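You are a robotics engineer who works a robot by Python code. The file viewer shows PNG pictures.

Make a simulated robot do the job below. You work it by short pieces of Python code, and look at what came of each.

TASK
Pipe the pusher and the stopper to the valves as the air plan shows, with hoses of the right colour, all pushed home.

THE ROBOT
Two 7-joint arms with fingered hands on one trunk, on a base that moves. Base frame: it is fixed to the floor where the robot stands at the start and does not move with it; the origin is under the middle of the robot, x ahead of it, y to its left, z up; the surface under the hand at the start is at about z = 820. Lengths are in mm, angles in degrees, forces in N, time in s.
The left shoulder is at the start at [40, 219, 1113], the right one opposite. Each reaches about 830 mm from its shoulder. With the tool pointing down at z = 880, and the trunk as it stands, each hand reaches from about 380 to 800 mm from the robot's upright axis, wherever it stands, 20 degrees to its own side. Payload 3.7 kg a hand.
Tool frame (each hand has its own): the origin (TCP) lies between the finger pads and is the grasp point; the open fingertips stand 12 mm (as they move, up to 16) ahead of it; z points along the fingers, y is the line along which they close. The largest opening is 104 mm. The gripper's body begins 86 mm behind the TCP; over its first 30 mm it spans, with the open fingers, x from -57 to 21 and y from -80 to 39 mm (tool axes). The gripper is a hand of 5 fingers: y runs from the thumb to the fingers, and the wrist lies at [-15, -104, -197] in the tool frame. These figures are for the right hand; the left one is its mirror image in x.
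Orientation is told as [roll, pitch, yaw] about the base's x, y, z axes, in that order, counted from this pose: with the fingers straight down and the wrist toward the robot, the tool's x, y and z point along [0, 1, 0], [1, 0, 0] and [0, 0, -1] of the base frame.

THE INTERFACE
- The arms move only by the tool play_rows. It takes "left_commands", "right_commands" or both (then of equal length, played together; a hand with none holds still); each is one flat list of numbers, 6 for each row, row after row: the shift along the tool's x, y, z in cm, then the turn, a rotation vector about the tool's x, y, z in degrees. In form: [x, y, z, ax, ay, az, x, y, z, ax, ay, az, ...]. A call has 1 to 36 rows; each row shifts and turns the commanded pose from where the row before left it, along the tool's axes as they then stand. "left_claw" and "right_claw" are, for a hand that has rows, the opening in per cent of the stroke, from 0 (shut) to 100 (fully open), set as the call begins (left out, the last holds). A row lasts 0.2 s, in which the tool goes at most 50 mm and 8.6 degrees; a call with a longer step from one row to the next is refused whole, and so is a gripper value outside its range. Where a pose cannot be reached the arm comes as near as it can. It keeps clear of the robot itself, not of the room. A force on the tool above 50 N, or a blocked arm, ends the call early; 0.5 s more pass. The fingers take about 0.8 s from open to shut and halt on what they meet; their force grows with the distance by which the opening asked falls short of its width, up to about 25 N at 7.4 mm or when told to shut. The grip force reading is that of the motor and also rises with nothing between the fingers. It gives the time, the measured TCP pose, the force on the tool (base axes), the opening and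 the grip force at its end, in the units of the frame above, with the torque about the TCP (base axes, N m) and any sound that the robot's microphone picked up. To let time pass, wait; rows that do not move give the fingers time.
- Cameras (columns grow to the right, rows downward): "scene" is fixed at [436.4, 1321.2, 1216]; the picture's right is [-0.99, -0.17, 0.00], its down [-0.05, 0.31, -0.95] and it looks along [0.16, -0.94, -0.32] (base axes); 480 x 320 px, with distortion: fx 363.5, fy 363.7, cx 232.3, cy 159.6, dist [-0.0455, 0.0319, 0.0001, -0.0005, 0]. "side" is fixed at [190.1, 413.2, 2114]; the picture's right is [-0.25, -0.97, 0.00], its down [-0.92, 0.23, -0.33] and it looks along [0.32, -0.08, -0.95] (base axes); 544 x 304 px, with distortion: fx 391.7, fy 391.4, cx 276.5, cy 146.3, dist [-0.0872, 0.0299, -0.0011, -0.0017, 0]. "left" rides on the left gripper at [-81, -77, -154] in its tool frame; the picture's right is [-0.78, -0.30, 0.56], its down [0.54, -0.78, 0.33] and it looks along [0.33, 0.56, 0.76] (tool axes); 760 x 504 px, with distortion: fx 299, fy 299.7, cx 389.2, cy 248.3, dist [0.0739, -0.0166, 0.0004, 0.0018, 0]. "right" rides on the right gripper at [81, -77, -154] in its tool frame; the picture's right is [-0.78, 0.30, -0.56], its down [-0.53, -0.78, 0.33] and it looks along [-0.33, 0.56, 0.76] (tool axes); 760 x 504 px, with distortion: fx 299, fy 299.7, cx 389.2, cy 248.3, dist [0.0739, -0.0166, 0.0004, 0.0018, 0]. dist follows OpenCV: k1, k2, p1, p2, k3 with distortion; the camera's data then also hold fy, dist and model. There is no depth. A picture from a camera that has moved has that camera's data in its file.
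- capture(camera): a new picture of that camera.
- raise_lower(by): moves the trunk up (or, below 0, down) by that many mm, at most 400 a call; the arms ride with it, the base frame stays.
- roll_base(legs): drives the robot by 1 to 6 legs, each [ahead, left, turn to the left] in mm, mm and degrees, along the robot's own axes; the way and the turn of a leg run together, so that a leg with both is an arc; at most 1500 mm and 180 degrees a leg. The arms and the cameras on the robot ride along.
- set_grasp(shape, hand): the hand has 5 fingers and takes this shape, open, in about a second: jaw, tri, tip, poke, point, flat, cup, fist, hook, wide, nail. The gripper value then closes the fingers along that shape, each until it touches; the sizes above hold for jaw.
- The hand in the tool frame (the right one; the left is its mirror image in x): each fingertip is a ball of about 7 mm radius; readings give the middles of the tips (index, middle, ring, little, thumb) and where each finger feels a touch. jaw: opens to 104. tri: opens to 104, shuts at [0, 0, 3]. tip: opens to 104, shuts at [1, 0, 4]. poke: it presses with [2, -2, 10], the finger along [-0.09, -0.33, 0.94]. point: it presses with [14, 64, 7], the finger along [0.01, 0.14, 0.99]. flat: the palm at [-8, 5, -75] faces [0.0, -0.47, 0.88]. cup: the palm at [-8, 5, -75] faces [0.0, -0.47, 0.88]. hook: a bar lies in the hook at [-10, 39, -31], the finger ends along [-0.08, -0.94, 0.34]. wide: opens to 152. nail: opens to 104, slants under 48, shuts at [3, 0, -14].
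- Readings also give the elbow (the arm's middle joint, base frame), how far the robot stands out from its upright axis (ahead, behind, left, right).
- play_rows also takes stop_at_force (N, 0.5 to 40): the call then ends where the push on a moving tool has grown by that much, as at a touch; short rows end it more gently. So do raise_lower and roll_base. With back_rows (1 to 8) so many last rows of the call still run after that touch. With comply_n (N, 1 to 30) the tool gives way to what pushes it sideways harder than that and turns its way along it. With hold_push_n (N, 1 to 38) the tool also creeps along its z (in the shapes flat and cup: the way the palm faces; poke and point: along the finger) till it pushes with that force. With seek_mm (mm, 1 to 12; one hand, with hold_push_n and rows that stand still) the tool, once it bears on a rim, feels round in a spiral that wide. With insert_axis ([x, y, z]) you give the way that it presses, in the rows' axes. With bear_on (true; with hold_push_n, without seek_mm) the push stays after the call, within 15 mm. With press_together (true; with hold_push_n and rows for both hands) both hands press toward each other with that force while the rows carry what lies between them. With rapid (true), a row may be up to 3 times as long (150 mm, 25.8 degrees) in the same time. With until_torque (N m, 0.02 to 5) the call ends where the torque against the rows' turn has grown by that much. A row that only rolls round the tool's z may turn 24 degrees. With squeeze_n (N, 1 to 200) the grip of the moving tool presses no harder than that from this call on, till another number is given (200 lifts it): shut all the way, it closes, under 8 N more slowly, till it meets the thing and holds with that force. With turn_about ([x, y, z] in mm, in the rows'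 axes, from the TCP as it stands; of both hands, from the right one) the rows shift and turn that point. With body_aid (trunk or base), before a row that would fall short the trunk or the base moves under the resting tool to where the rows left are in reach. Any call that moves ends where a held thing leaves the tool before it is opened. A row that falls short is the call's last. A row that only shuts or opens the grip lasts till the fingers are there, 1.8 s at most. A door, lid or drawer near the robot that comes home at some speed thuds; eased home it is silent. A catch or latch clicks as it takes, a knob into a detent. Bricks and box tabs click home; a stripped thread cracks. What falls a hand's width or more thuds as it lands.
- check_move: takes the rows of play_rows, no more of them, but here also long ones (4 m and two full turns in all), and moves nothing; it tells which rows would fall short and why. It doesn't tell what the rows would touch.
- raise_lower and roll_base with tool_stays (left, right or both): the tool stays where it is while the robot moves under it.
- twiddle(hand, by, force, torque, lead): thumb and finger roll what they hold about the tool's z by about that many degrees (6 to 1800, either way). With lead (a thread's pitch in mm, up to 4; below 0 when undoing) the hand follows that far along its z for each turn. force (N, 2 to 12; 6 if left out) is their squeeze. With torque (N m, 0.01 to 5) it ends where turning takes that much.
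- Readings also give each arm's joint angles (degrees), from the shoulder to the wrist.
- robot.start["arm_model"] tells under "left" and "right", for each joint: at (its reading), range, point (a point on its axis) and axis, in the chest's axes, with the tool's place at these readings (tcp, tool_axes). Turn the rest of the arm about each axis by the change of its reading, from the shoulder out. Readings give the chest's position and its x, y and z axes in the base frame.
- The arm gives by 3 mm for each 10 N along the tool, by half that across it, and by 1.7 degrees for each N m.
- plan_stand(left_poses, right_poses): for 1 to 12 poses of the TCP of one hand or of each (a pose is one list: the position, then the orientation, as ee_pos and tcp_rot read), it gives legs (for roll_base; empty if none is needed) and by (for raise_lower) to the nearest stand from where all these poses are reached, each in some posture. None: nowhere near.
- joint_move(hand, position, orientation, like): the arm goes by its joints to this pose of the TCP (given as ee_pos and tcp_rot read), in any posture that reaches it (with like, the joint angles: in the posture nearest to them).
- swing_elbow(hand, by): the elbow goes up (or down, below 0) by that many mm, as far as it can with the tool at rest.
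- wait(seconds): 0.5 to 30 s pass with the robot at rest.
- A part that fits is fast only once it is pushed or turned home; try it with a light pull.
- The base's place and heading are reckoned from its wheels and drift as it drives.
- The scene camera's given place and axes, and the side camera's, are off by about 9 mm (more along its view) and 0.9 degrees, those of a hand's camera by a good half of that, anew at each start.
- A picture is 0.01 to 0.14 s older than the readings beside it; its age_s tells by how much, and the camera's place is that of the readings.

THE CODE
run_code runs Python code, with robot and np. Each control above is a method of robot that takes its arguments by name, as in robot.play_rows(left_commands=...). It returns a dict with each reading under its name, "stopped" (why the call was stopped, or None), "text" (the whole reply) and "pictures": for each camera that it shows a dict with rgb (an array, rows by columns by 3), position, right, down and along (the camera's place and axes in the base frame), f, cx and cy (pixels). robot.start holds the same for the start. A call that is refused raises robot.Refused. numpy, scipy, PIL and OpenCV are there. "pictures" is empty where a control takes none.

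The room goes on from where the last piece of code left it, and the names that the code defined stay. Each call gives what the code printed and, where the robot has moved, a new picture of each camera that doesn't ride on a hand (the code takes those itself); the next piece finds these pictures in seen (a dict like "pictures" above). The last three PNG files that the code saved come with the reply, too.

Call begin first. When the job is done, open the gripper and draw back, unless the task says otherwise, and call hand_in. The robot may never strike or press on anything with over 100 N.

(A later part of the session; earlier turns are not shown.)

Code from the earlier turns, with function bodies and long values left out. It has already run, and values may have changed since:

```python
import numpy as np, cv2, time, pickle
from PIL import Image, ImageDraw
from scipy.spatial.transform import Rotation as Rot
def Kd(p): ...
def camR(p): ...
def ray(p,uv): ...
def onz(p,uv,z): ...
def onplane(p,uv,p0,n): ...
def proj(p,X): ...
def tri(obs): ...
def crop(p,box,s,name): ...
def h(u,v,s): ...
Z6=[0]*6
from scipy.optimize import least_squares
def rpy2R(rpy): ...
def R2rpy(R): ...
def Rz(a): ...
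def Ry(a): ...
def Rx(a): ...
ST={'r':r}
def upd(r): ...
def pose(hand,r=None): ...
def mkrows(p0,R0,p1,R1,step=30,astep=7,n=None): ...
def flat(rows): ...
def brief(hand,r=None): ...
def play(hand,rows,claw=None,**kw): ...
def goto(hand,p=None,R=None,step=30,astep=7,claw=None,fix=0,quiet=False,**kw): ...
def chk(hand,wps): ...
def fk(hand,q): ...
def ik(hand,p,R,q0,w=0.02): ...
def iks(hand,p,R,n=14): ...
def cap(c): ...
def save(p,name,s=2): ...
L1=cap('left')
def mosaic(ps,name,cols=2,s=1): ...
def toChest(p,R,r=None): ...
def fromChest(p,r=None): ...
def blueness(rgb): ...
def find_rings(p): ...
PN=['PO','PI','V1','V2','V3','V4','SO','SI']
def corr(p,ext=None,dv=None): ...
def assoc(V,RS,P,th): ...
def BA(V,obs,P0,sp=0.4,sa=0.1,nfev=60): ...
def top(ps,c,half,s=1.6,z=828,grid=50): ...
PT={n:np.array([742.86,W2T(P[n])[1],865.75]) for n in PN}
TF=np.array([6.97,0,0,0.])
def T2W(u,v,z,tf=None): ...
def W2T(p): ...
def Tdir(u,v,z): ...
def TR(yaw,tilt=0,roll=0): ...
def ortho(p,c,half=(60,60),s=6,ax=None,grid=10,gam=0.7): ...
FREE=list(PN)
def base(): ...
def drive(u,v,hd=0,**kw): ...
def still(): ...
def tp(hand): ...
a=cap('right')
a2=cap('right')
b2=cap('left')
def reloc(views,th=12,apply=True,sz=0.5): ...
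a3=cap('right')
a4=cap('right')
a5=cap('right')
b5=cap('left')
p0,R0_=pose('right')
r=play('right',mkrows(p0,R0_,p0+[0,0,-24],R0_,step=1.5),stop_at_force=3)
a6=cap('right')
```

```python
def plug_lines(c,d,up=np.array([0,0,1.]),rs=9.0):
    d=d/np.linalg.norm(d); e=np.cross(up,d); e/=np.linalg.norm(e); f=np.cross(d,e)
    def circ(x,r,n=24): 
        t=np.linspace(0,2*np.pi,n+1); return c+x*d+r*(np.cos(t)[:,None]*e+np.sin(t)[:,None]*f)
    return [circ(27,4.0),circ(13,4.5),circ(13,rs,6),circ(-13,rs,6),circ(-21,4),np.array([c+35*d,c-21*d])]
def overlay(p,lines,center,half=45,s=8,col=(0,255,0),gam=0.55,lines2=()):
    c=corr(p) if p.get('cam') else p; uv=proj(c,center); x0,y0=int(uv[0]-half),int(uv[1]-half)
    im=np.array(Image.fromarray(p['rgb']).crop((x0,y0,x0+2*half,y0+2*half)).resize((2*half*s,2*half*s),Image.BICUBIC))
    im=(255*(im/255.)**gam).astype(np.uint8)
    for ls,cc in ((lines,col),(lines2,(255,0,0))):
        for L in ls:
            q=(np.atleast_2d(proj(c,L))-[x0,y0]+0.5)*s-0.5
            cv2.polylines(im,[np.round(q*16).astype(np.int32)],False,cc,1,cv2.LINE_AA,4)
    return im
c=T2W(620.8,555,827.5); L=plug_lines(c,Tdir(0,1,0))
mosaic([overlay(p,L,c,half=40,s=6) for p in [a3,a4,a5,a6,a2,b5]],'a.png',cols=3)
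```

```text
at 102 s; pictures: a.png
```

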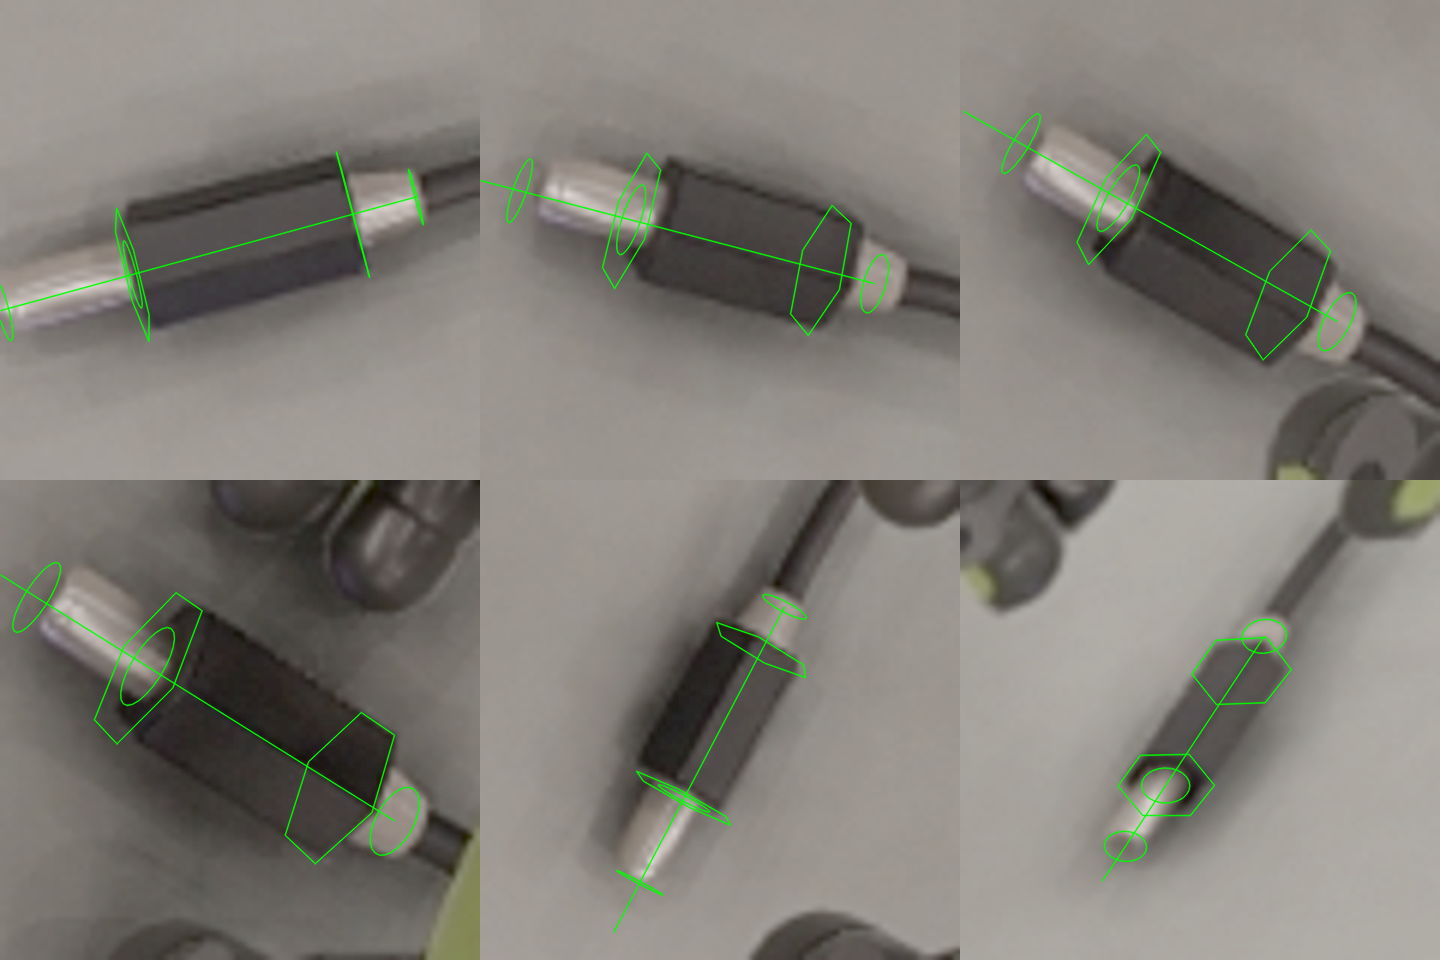

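```python
for nm,p in dict(a=a,a3=a3,a4=a4,a5=a5,a6=a6,b2=b2,b5=b5).items():
    c=corr(p); rs=find_rings(p); s=''
    for n in PN:
        X=T2W(*PT[n]); 
        if (X-c['position'])@c['along']<50: continue
        uv=proj(c,X); d=[np.linalg.norm(x[0]-uv) for x in rs]; j=int(np.argmin(d))
        if d[j]<6: s+=f' {n}{(W2T(onplane(c,rs[j][0],X,Tdir(1,0,0)))-PT[n])[1:]}'
    print(nm,p['age_s'],s)
print(ST['r']['robot x, y, heading'],ST['r']['chest position'],ST['r']['chest axes'])
```

```text
a 0.081  PO[ 0.9 -0.8] PI[ 1.1 -0.6] V2[0.5 3. ]
a3 0.094  PI[ 0.6 -0.5] V1[ 0.1 -0.5] V2[-0.2 -0.4] V3[-0.2 -0.3] V4[-0.  -0.2] SO[-0.5 -0.2] SI[1.8 0.8]
a4 0.076  PO[-0.7  0.7] PI[-1.   0.7] V1[0.3 1.3]
a5 0.09  PO[ 0.6 -0.4] PI[-0.8 -0.4]
a6 0.094  PI[ 0.  -0.4]
b2 0.085  PO[ 0.1 -1.3] PI[ 0.  -0.9]
b5 0.094  PO[ 0.1 -1.7] PI[-0.  -1.3]
[58.8, 798.7, 7.0] [56.7, 801.1, 1173.2] [[0.9924, 0.1231, -0.0016], [-0.1231, 0.9924, 0.0002], [0.0017, 0.0, 1.0]]
at 102 s; pictures: none, as the robot has not moved
```

```python
def rel(hand,dT,n=2,rest=1,**kw):
    p0,R0=pose(hand); r=play(hand,mkrows(p0,R0,p0+Tdir(*dT),R0,n=n)+[Z6]*rest,**kw); return r
rel('right',(0,-3.2,0.7)); brief('right')
r=play('right',[Z6]*3,claw=22); brief('right')
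r=play('right',[Z6]*5,claw=0); brief('right'); print(r['right_fingertips'],tp('right'))
a7=cap('right'); crop(a7,(280,200,480,400),4,'a.png')
```

```text
right pos [549.9, 612.4, 833.3] rot [0.1, 0.0, 7.1] F [-0.8, 0.6, -0.3] T [-0.02, 0.01, 0.02] w 39.7 g 0.1 stop None
right pos [549.9, 612.3, 833.2] rot [0.1, 0.0, 7.1] F [-0.06, 0.04, 0.2] T [-0.01, 0.0, -0.02] w 22.0 g 0.1 stop None
right pos [550.2, 612.8, 834.7] rot [0.1, -0.1, 7.1] F [-0.1, 0.21, 1.28] T [0.0, -0.03, -0.01] w 10.4 g 4.1 stop None
   >> right_touch: [[8.3, 6.4, 6.7], [-9.3, 7.2, 5.8], -, -, [-0.1, -10.0, 5.8]]
[[9.0, 12.6, 3.7], [-9.2, 12.6, 3.7], [-24.7, -6.4, -60.8], [-36.5, -6.9, -66.8], [-0.9, -15.4, 3.4]] [620.7 549.8 834.7]
at 106 s; pictures: scene, side, a.png
```

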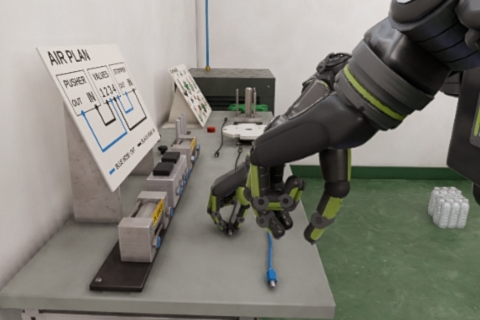

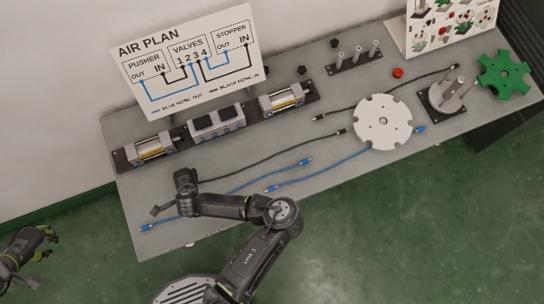

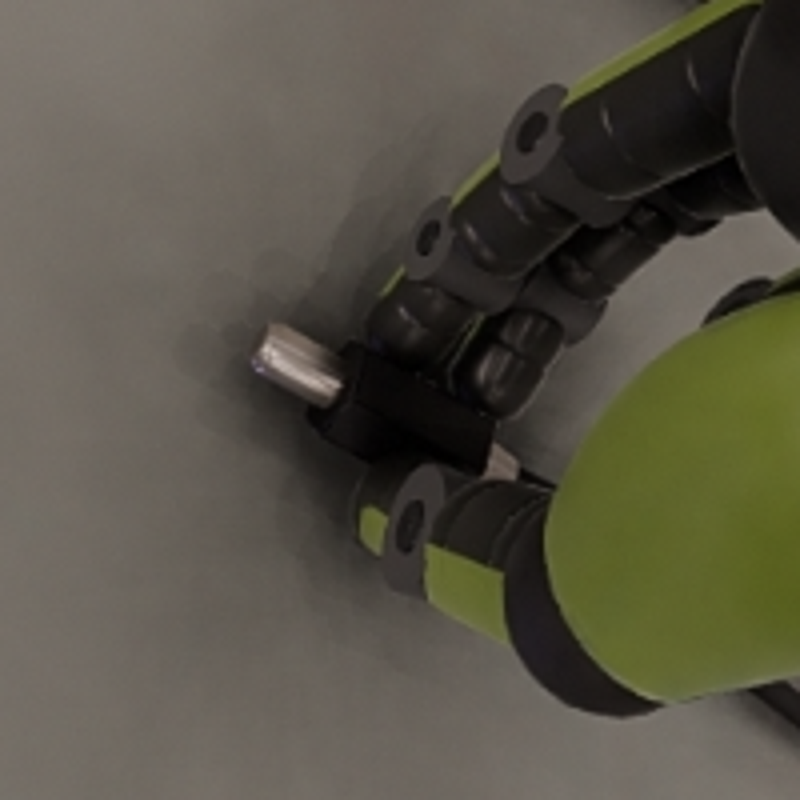

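```python
r=play('right',[Z6]*3,claw=23); brief('right')
r=play('right',[Z6]*6,hold_push_n=3); brief('right'); print(r['right_fingertips'],tp('right'))
r=play('right',[Z6]*6,claw=0,hold_push_n=3); brief('right'); print(r['right_fingertips'],tp('right'))
r=still(); brief('right')
a7=cap('right'); crop(a7,(280,200,480,400),4,'a.png')
```

```text
right pos [550.0, 614.1, 832.7] rot [0.1, 0.0, 7.1] F [-0.13, 0.2, 0.77] T [0.0, 0.01, -0.01] w 24.0 g 0.1 stop None
right pos [550.4, 614.8, 831.3] rot [0.2, 0.0, 7.1] F [-0.31, -0.41, 2.45] T [0.0, 0.11, 0.01] w 24.4 g 0.0 stop None
   >> right_touch: [-, -, -, -, [4.4, -23.1, 12.5]]
[[9.6, 20.0, 4.3], [-9.4, 19.3, 3.7], [-24.7, -6.7, -54.9], [-35.5, -8.9, -61.8], [-0.1, -20.3, 2.4]] [621.1 551.8 831.3]
right pos [550.8, 614.9, 831.7] rot [0.1, 0.0, 7.0] F [-1.15, -0.32, 3.15] T [0.02, 0.0, -0.01] w 9.9 g 25.2 stop None
   >> right_touch: [[10.2, 6.6, 4.9], [-7.4, 7.1, 4.7], -, -, [-0.5, -10.3, 5.0]]
[[10.5, 10.5, 3.9], [-8.3, 11.7, 2.8], [-25.4, -7.9, -62.7], [-36.3, -7.5, -68.2], [0.0, -13.8, 1.7]] [621.6 551.9 831.7]
right pos [550.8, 614.9, 831.7] rot [0.1, 0.0, 7.0] F [-1.06, -0.35, 3.8] T [0.0, 0.02, -0.01] w 9.9 g 24.3 stop None
   >> right_touch: [[10.0, 7.2, 4.6], [-7.9, 7.5, 4.7], -, -, [-0.6, -10.5, 5.2]]
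at 111 s; pictures: scene, side, a.png
```

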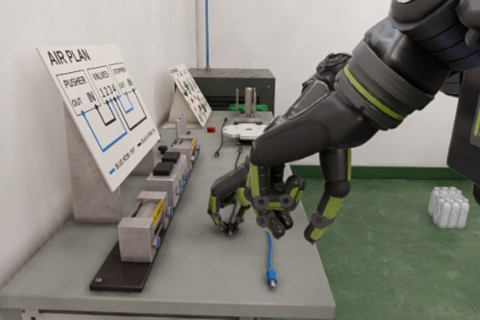

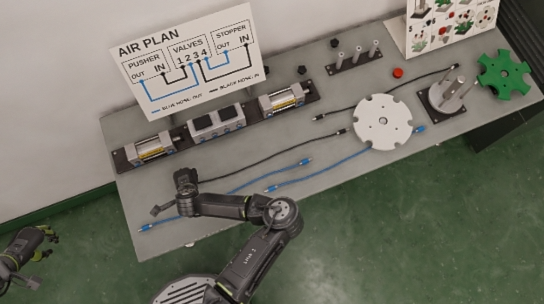

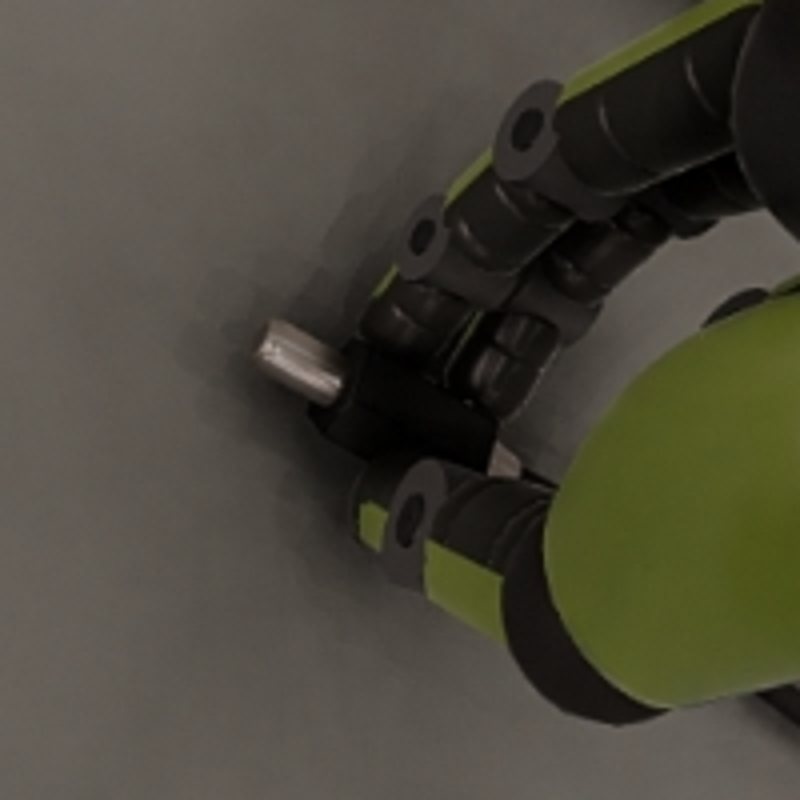

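```python
goto('right',T2W(621,552,880),TR(0),step=8)
r=still(); brief('right'); print(r['right_fingertips'])
a8=cap('right'); b8=cap('left')
def toolpt(hand,x): p,R=pose(hand); return p+R@np.array(x,float)
p_,R_=pose('right')
c=toolpt('right',(1.5,-1.6,5.3)); L=plug_lines(c,R_[:,0],rs=8)
mosaic([overlay(p,L,c,half=40,s=8) for p in [a8,b8]],'a.png')
```

```text
right pos [549.9, 614.2, 851.0] rot [0.2, 0.0, 7.1] F [0.5, 0.0, -0.3] T [0.01, -0.01, 0.04] w 0.0 g 16.9 stop stopped in row 5 (right hand): the held thing left the tool; the commanded pose is now the measured one
   >> stopped in row 5 (right hand): the held thing left the tool; the commanded pose is now the measured one
right pos [550.0, 614.2, 851.1] rot [0.2, 0.0, 7.1] F [-0.05, 0.18, -0.15] T [0.0, 0.01, 0.0] w 0.0 g 25.5 stop None
[[9.1, 3.7, 4.2], [-8.6, 0.9, 1.7], [-24.4, -6.7, -59.6], [-36.0, -7.2, -65.1], [0.3, -0.1, 0.2]]
at 113 s; pictures: scene, side, a.png
```

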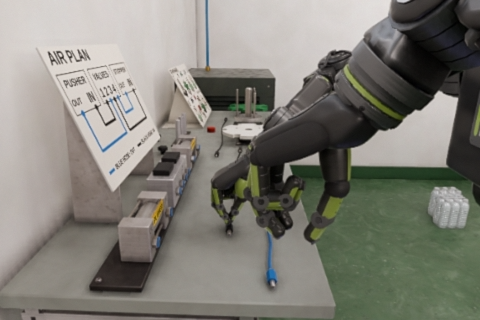

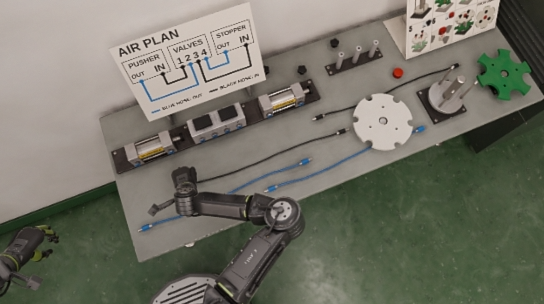

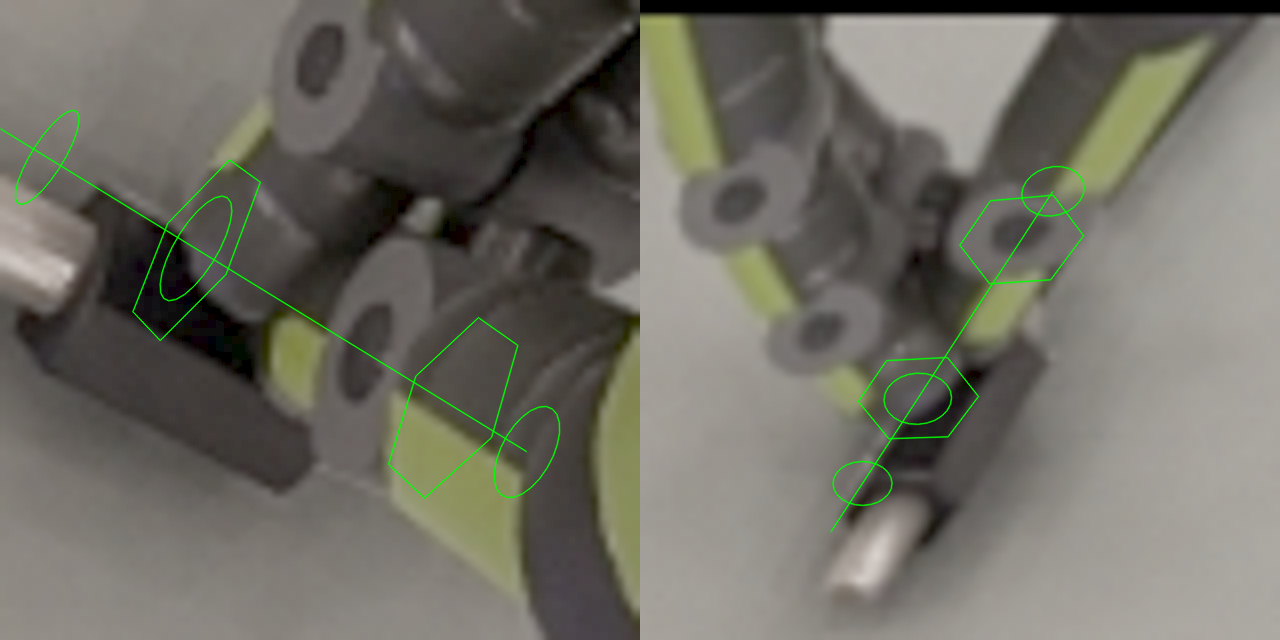

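```python
goto('right',T2W(620,552,900),TR(0),claw=18)
goto('right',T2W(620,580,1000),TR(0,40))
p_,R_=pose('right')
want=p_+R_[:,0]*170
CAMT={'left':np.array([-81,-77.3,-153.6]),'right':np.array([81,-77.3,-153.6])}
for o in [(-30,-20,0),(-45,-30,0),(-60,-20,0),(-40,-10,-10)]:
    R=TR(*o); t=want-R@CAMT['left']; Rc=R@(L1['tR'].T@camR(L1)); d=Rc.T@(p_-want)
    print(o,W2T(t),W2T(want),389+299*d[0]/d[2],248+299*d[1]/d[2])
```

```text
right pos [548.0, 614.1, 899.1] rot [0.1, -0.1, 6.6] F [-0.1, -0.4, 0.2] T [0.03, -0.02, 0.03] w 15.1 g 0.1 stop None
right pos [546.6, 642.3, 999.7] rot [39.6, 0.1, 6.5] F [-0.6, -0.6, 0.2] T [-0.01, 0.0, -0.04] w 16.3 g 0.0 stop None
(-30, -20, 0) [699.9 692.3 936. ] [ 621.1  710.5 1108. ] 671.7767546697389 145.21609376845345
(-45, -30, 0) [671.1 651.2 934.5] [ 621.1  710.5 1108. ] 532.0286035067396 169.15950499941113
(-60, -20, 0) [680.2 655.4 936. ] [ 621.1  710.5 1108. ] 499.66530098943406 127.37159161346291
(-40, -10, -10) [735.8 687.2 958.2] [ 621.1  710.5 1108. ] 713.5669013788304 127.06261882120536
at 116 s; pictures: scene, side
```

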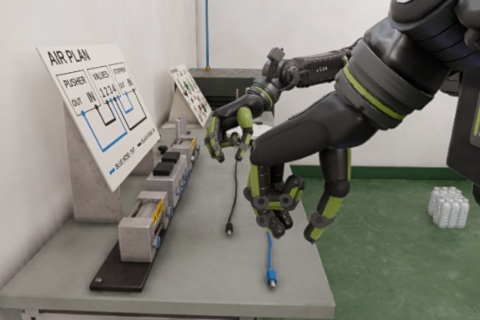

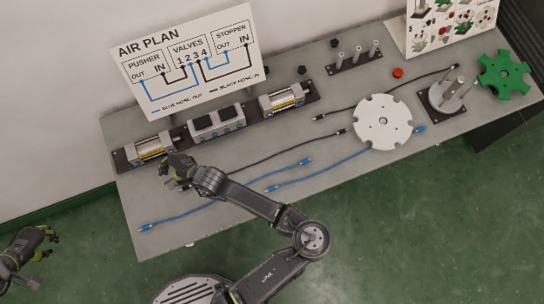

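```python
goto('right',T2W(570,580,1030),TR(0,40))
p_,R_=pose('right'); want=p_+R_[:,0]*190
R=TR(-30,-20,0); t=want-R@CAMT['left']; print(W2T(t))
chk('left',[(t,R)])
goto('left',t,R)
ims=[]
for sh in ['tri','jaw','tip','nail']:
    upd(robot.set_grasp(shape=sh,hand='right')); r=play('right',[Z6]*6,claw=15); print(sh,r['right_gripper_width'],r['right_fingertips'])
    b=cap('left'); p_,R_=pose('right')
    ims.append(ortho(b,toolpt('right',(0,0,-15)),half=(50,40),s=7,ax=(R_[:,1],R_[:,2]),gam=0.6))
mosaic(ims,'a.png')
```

```text
right pos [495.7, 639.0, 1030.8] rot [40.0, 0.0, 6.9] F [0.5, 0.0, -0.6] T [0.05, 0.0, 0.03] w 16.3 g 0.0 stop None
[647.8 709.5 980.9]
every row is in reach
left fingertips at the last pose, as now bent (base frame): [[567.0, 760.0, 981.0], [574.0, 776.0, 975.0], [568.0, 817.0, 1025.0], [572.0, 829.0, 1028.0], [542.0, 780.0, 979.0]]
left pos [556.0, 773.9, 980.4] rot [-20.0, 0.0, -23.2] F [-0.4, -0.5, 0.5] T [0.0, -0.03, -0.01] w 17.3 g 0.1 stop None
tri 16.2 [[8.7, 15.0, 4.3], [-9.0, 14.4, 4.2], [-24.6, -7.1, -55.3], [-36.1, -8.3, -62.0], [-0.2, -15.7, 2.8]]
jaw 14.9 [[5.9, 15.7, 4.0], [-11.2, 15.8, 4.2], [-26.7, 14.9, -0.5], [-42.7, 16.8, -12.0], [-0.1, -15.2, 2.4]]
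tip 14.3 [[0.0, 14.3, 3.8], [-9.1, -4.4, -47.5], [-25.1, -7.2, -56.3], [-35.8, -8.4, -62.0], [0.4, -15.7, 3.2]]
nail 15.8 [[2.4, 15.3, -13.6], [-9.1, -4.4, -47.5], [-25.3, -7.3, -54.6], [-37.6, -7.9, -61.3], [2.6, -16.0, -15.4]]
at 135 s; pictures: scene, side, a.png
```

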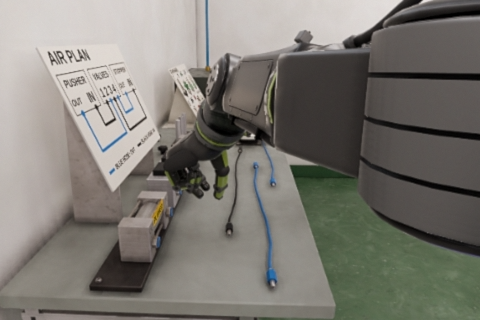

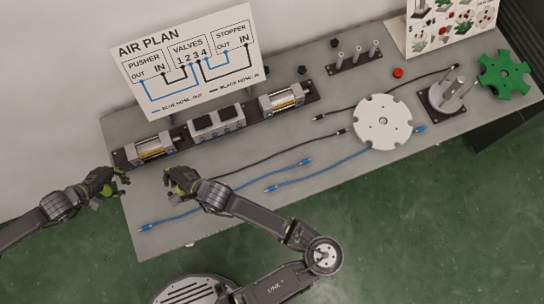

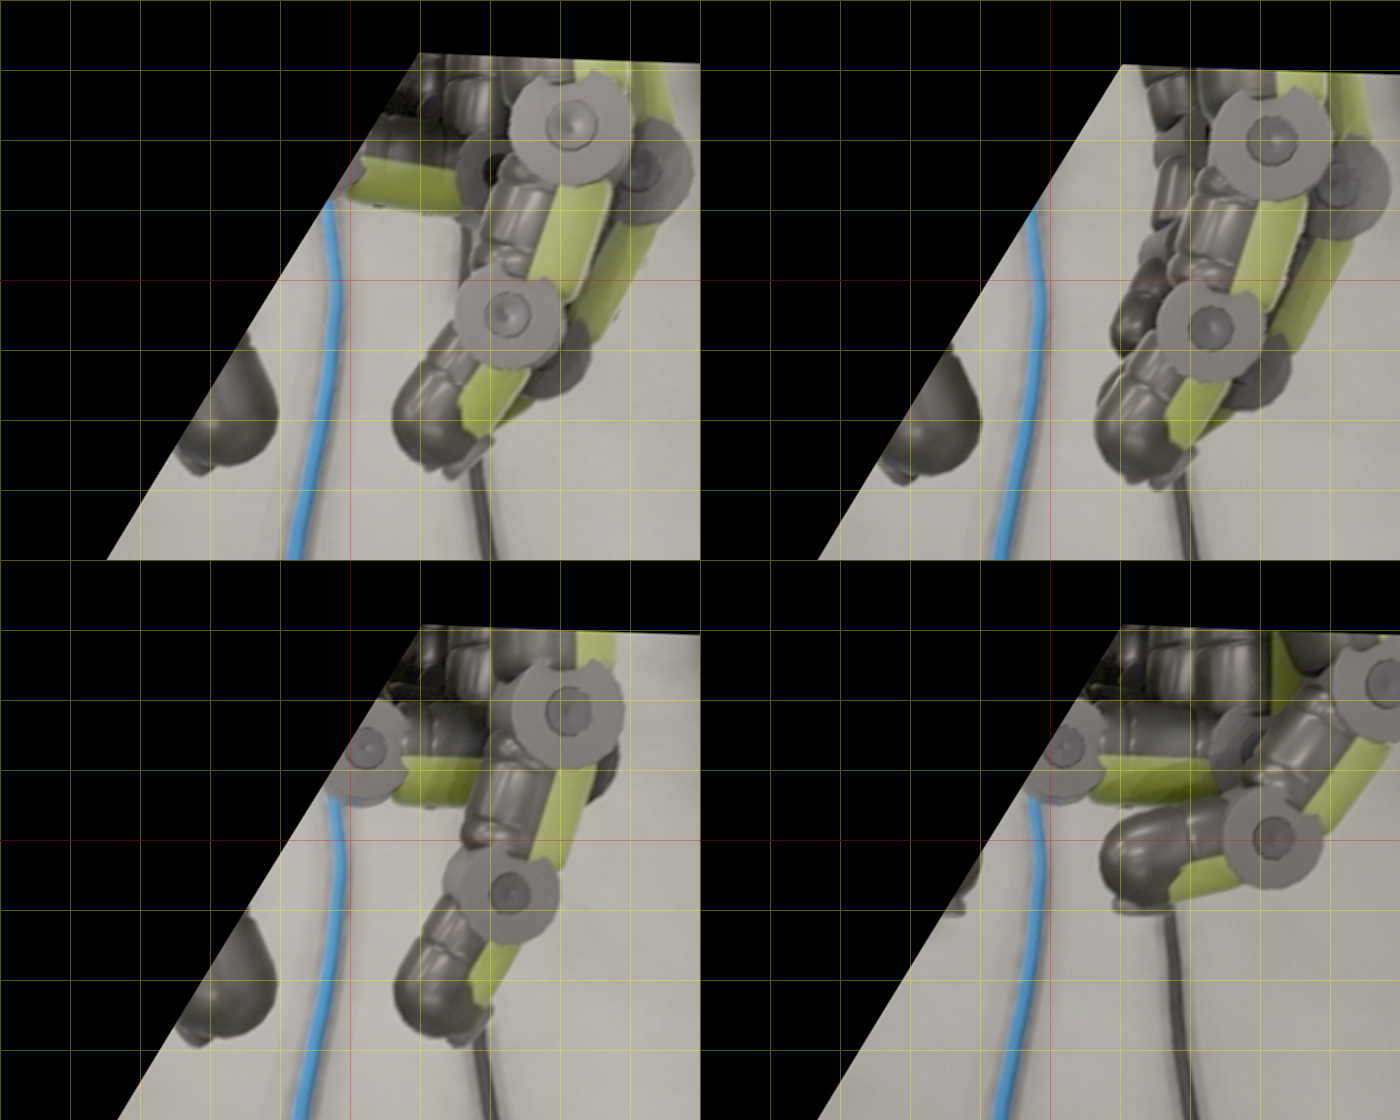

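```python
goto('left',T2W(620,830,960),TR(-35,-25,0))
upd(robot.set_grasp(shape='tri',hand='right'))
goto('right',T2W(621,552,900),TR(0),claw=28)
goto('right',T2W(621,552,860),TR(0),fix=1); still()
a=cap('right'); b=cap('left')
c=T2W(620.8,553,827); L=plug_lines(c,Tdir(0,1,0),rs=8.5)
mosaic([overlay(p,L,c,half=40,s=8) for p in [a,b]],'a.png'); mosaic([b,a],'b.png')
```

```text
left pos [516.9, 891.9, 960.7] rot [-25.2, -0.1, -28.3] F [-0.1, -0.1, 0.0] T [-0.05, -0.03, 0.03] w 17.3 g 0.1 stop None
right pos [550.6, 616.2, 899.2] rot [0.3, -0.2, 6.5] F [1.2, -1.0, 1.2] T [0.02, -0.03, -0.05] w 29.3 g 0.1 stop None
right pos [549.8, 614.8, 859.7] rot [-0.2, -0.3, 7.0] F [0.7, 0.2, -0.5] T [0.02, -0.01, -0.01] w 29.4 g 0.0 stop None
at 141 s; pictures: scene, side, a.png, b.png
```

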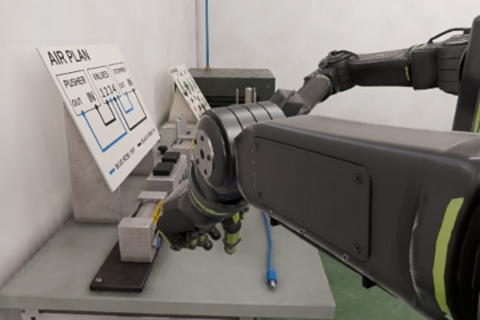

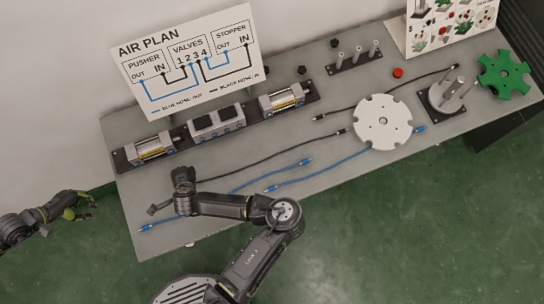

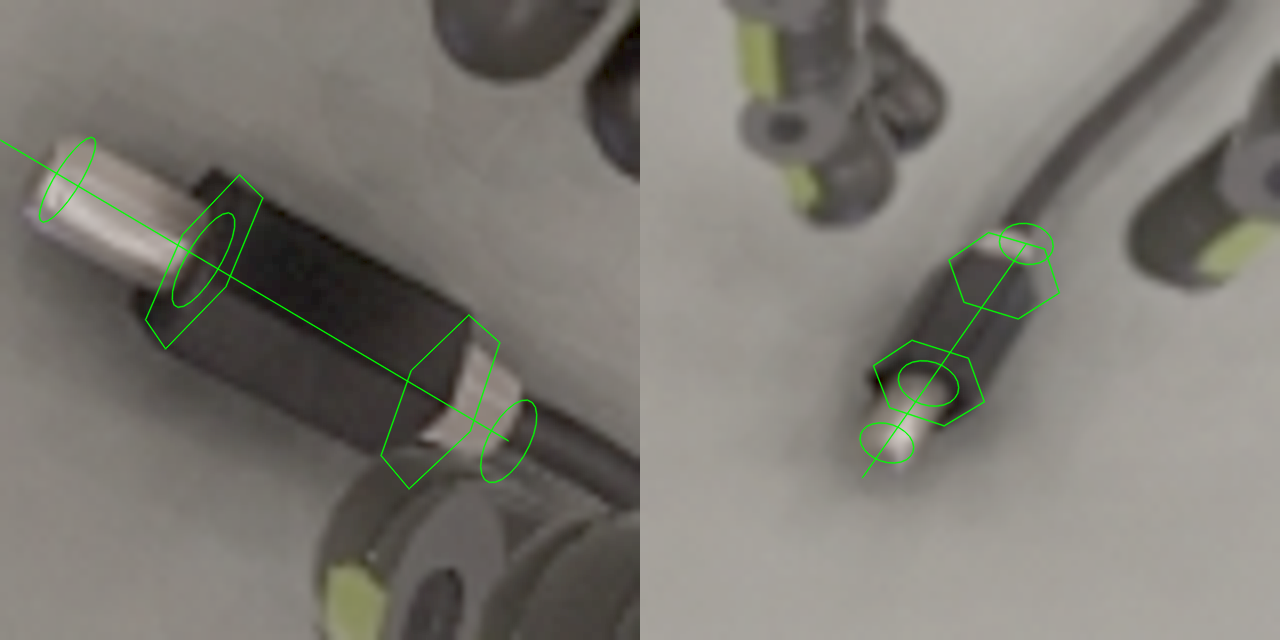

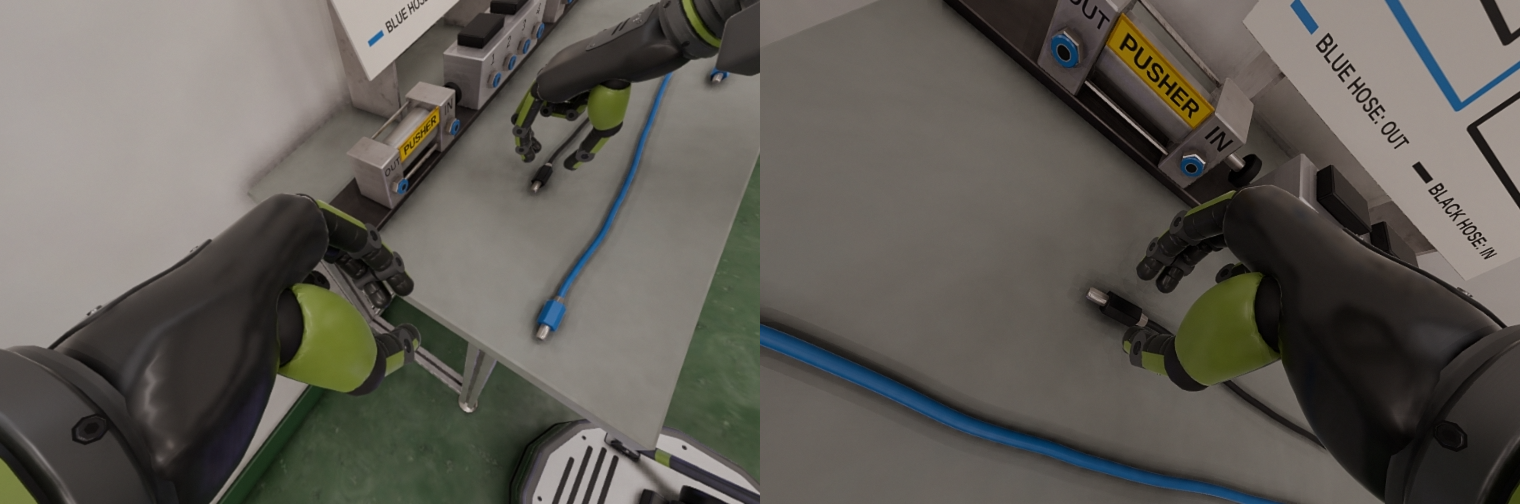

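```python
def tinfo(hand):
    r=ST['r']; print('  T',tp(hand),'tips',[r[hand+'_fingertips'][i] for i in (0,1,4)])
goto('right',T2W(621.8,554,838),TR(4),claw=24,fix=1)
r=play('right',[Z6]*8,hold_push_n=5); brief('right'); tinfo('right')
r=play('right',[Z6]*6,claw=0,hold_push_n=5,squeeze_n=8); brief('right'); tinfo('right')
def look(hand,other=None,half=40,s=8,name='a.png',L=None):
    ims=[];ps=[]
    for hh in [hand]+([other] if other else []):
        p=cap(hh); ps.append(p); ims.append(overlay(p,L or [],toolpt(hand,(0,0,4)),half=half,s=s))
    mosaic(ims,name,cols=len(ims)); return ps
look('right','left')
r=play('right',[[0,0,-0.2,0,0,0]]*6+[Z6]*3); brief('right'); tinfo('right')
ps=look('right','left',name='b.png')
```

```text
right pos [548.9, 617.0, 838.5] rot [0.1, -0.1, 10.5] F [-0.7, -0.5, -0.9] T [-0.01, -0.02, -0.01] w 25.2 g 0.0 stop None
right pos [548.8, 616.3, 833.0] rot [0.2, -0.1, 10.6] F [-0.4, -0.32, 3.33] T [0.0, 0.16, -0.01] w 26.4 g 0.0 stop None
   >> right_touch: [-, -, -, -, [2.9, -24.1, 11.6]]
  T [619.7 553.5 833. ] tips [[9.0, 19.0, 3.3], [-8.8, 18.8, 3.4], [0.4, -20.8, 2.8]]
right pos [549.2, 616.7, 833.2] rot [0.1, -0.2, 10.6] F [-1.16, 0.17, 4.28] T [0.01, 0.06, -0.01] w 11.1 g 8.3 stop None
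   >> right_touch: [[8.5, 7.0, 5.2], [-9.6, 6.3, 4.9], -, -, [1.3, -14.9, 8.1]]
  T [620.2 553.8 833.2] tips [[9.5, 12.0, 4.4], [-8.9, 11.2, 3.5], [0.7, -16.4, 2.9]]
right pos [548.4, 617.3, 842.3] rot [0.1, -0.1, 10.5] F [0.25, -0.34, -0.27] T [0.03, -0.03, 0.01] w 9.4 g 8.2 stop None
   >> right_touch: [[8.8, 7.2, 5.5], [-9.4, 7.4, 4.9], -, -, [0.4, -10.3, 5.5]]
  T [619.4 554.5 842.3] tips [[9.5, 12.0, 4.4], [-8.9, 11.2, 3.5], [-0.5, -15.4, 4.1]]
at 148 s; pictures: scene, side, a.png, b.png
```

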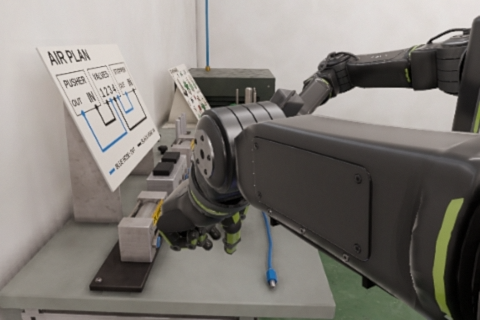

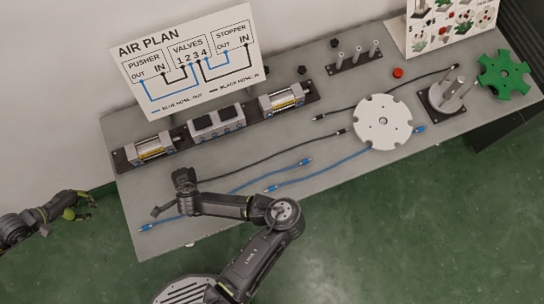

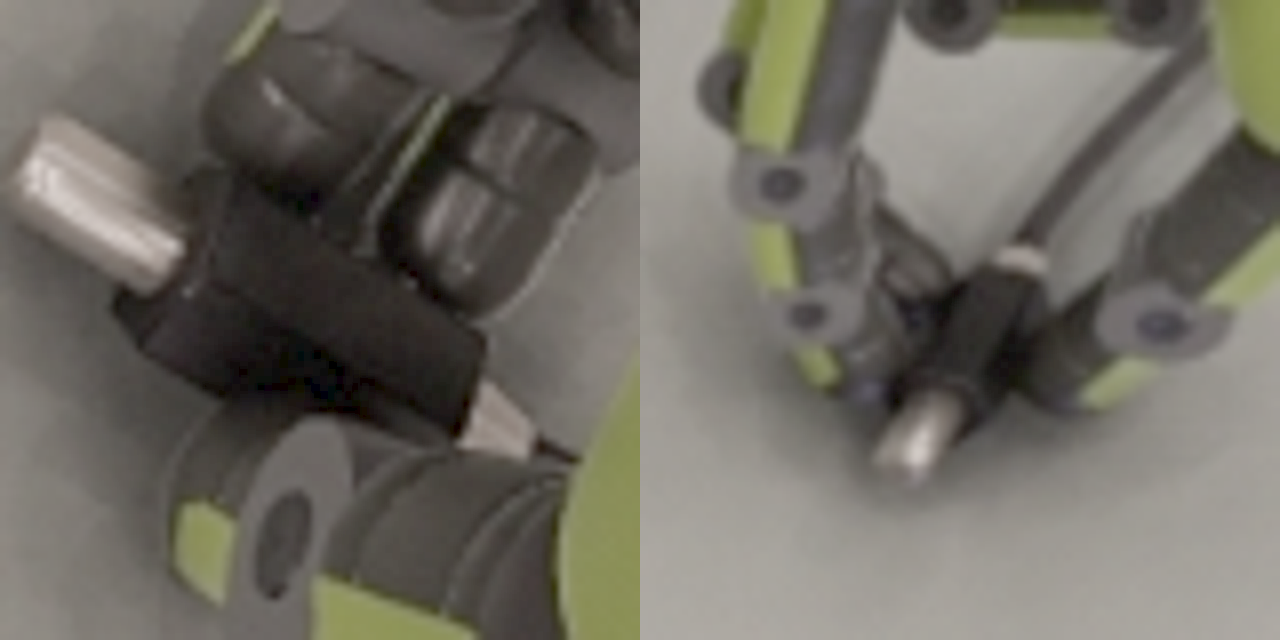

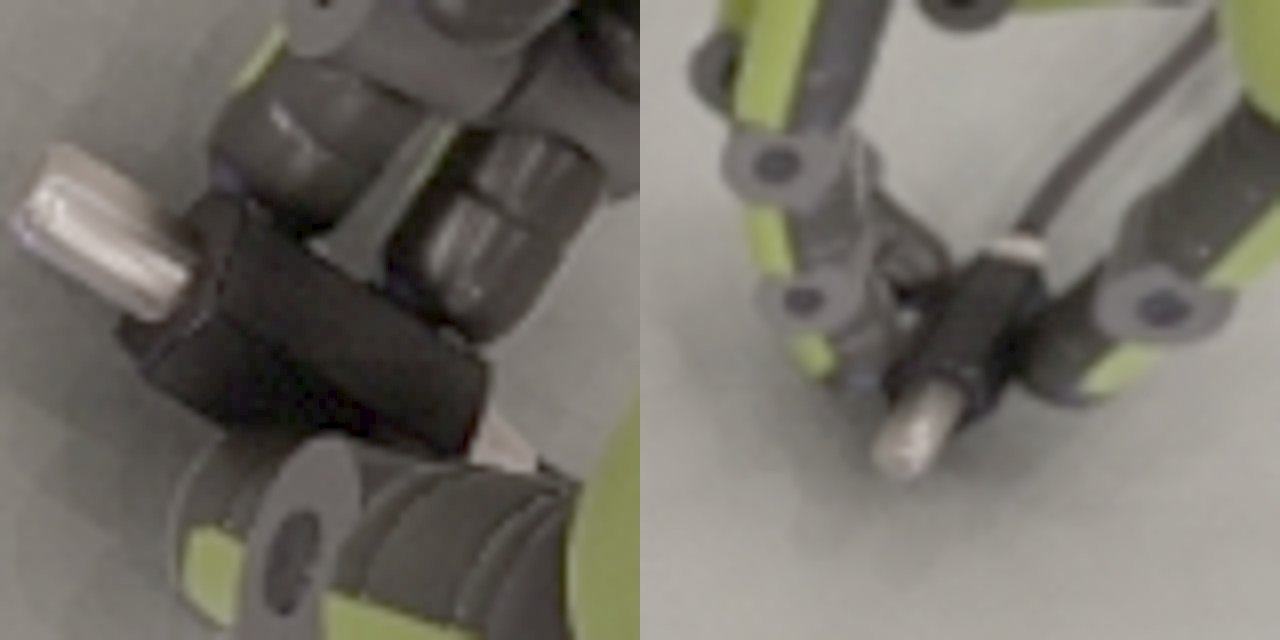

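```python
r=upd(robot.wait(seconds=3)); brief('right'); tinfo('right')
p1=cap('right')
r=play('right',[Z6]*5,claw=0,squeeze_n=12); brief('right'); tinfo('right')
p2=cap('right')
r=upd(robot.wait(seconds=2)); brief('right'); tinfo('right')
p3=cap('right')
p_,R_=pose('right')
c=toolpt('right',(2,-1.6,5.3)); L=plug_lines(c,R_[:,0],rs=8.5)
mosaic([overlay(p,L,c,half=40,s=6) for p in [p1,p2,p3]],'a.png',cols=3)
```

```text
right pos [548.3, 617.3, 842.2] rot [0.1, -0.1, 10.5] F [-0.04, -0.03, -0.24] T [0.0, -0.03, -0.01] w 9.4 g 8.2 stop None
   >> right_touch: [[8.5, 7.2, 5.4], [-8.0, 7.1, 5.5], -, -, [-0.8, -11.2, 5.0]]
  T [619.3 554.5 842.2] tips [[9.5, 12.0, 4.4], [-8.9, 11.2, 3.5], [-0.5, -15.4, 4.1]]
right pos [548.3, 617.4, 842.2] rot [0.1, -0.1, 10.5] F [0.0, 0.03, -0.16] T [-0.03, -0.01, -0.01] w 9.6 g 12.1 stop None
   >> right_touch: [[8.8, 6.8, 4.3], [-9.3, 7.4, 5.8], -, -, [-0.8, -10.9, 6.2]]
  T [619.4 554.6 842.2] tips [[9.6, 11.1, 3.8], [-8.9, 11.2, 3.5], [-0.8, -14.6, 2.7]]
right pos [548.3, 617.4, 842.2] rot [0.1, -0.1, 10.5] F [0.0, -0.15, -0.15] T [0.01, -0.03, 0.02] w 9.6 g 12.0 stop None
   >> right_touch: [[9.3, 7.3, 5.5], [-9.2, 6.8, 4.6], -, -, [-1.7, -11.3, 5.0]]
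  T [619.4 554.6 842.2] tips [[9.6, 11.1, 3.8], [-8.9, 11.2, 3.5], [-0.8, -14.6, 2.7]]
at 154 s; pictures: scene, side, a.png
```

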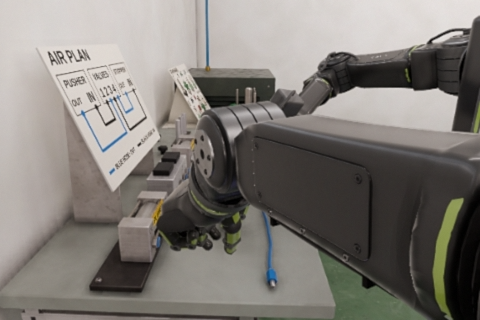

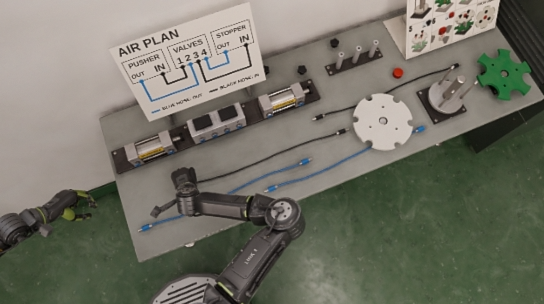

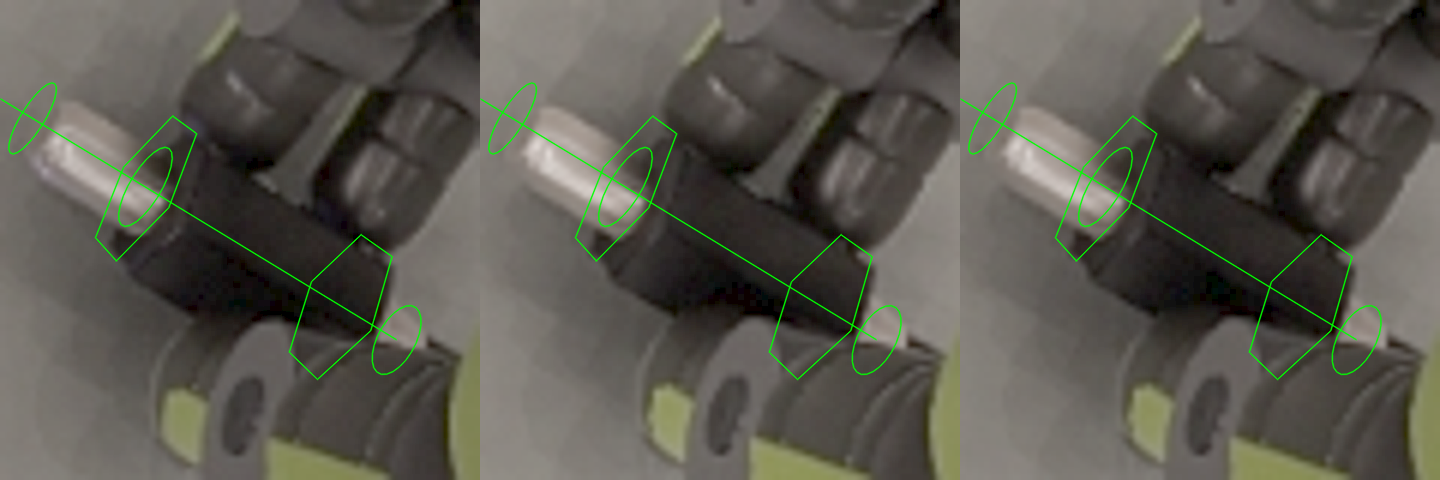

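```python
goto('right',T2W(620,555,880),TR(4),step=6); still(); brief('right')
pa=cap('right'); pb=cap('left')
def plugL(hand,x,yaw=0,pitch=0,roll=0,p=None,rs=8.3):
    # x: sleeve centre in tool frame; pitch>0: tip toward +z tool ; yaw>0: tip toward +y tool
    tp_,tR_=p if p is not None else pose(hand); sg=1 if hand=='right' else -1
    d=np.array([sg*np.cos(np.radians(pitch))*np.cos(np.radians(yaw)),np.cos(np.radians(pitch))*np.sin(np.radians(yaw)),np.sin(np.radians(pitch))])
    up=Rot.from_rotvec(d*np.radians(roll)).apply([0,0,-1.])
    return plug_lines(tp_+tR_@np.array(x,float),tR_@d,up=tR_@up,rs=rs)
def grid_crop(p,center,half=40,s=9,gam=0.55,L=()):
    c=corr(p); uv=proj(c,center); x0,y0=int(uv[0]-half),int(uv[1]-half)
    im=overlay(p,L,center,half=half,s=s,gam=gam)
    return im,(x0,y0,s)
def px(o,u,v): return (o[0]+(u+0.5)/o[2]-0.5,o[1]+(v+0.5)/o[2]-0.5)
i1,o1=grid_crop(pa,toolpt('right',(5,0,4)),half=45,s=8); i2,o2=grid_crop(pb,toolpt('right',(5,0,4)),half=30,s=12)
mosaic([i1,i2],'a.png'); mosaic([pb,pa],'b.png')
```

```text
right pos [551.3, 617.0, 879.7] rot [0.1, -0.1, 10.5] F [0.2, 0.0, -0.3] T [0.02, -0.02, 0.06] w 9.6 g 11.8 stop None
   >> right_touch: [[9.0, 7.0, 5.5], [-7.9, 5.6, 5.5], -, -, [-0.3, -10.4, 5.6]]
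right pos [551.3, 616.8, 879.5] rot [0.1, -0.1, 10.5] F [-0.14, 0.19, -0.25] T [0.02, 0.02, -0.01] w 9.6 g 11.7 stop None
   >> right_touch: [[8.2, 6.3, 5.0], [-8.8, 5.7, 6.4], -, -, [-0.1, -10.4, 6.0]]
at 157 s; pictures: scene, side, a.png, b.png
```

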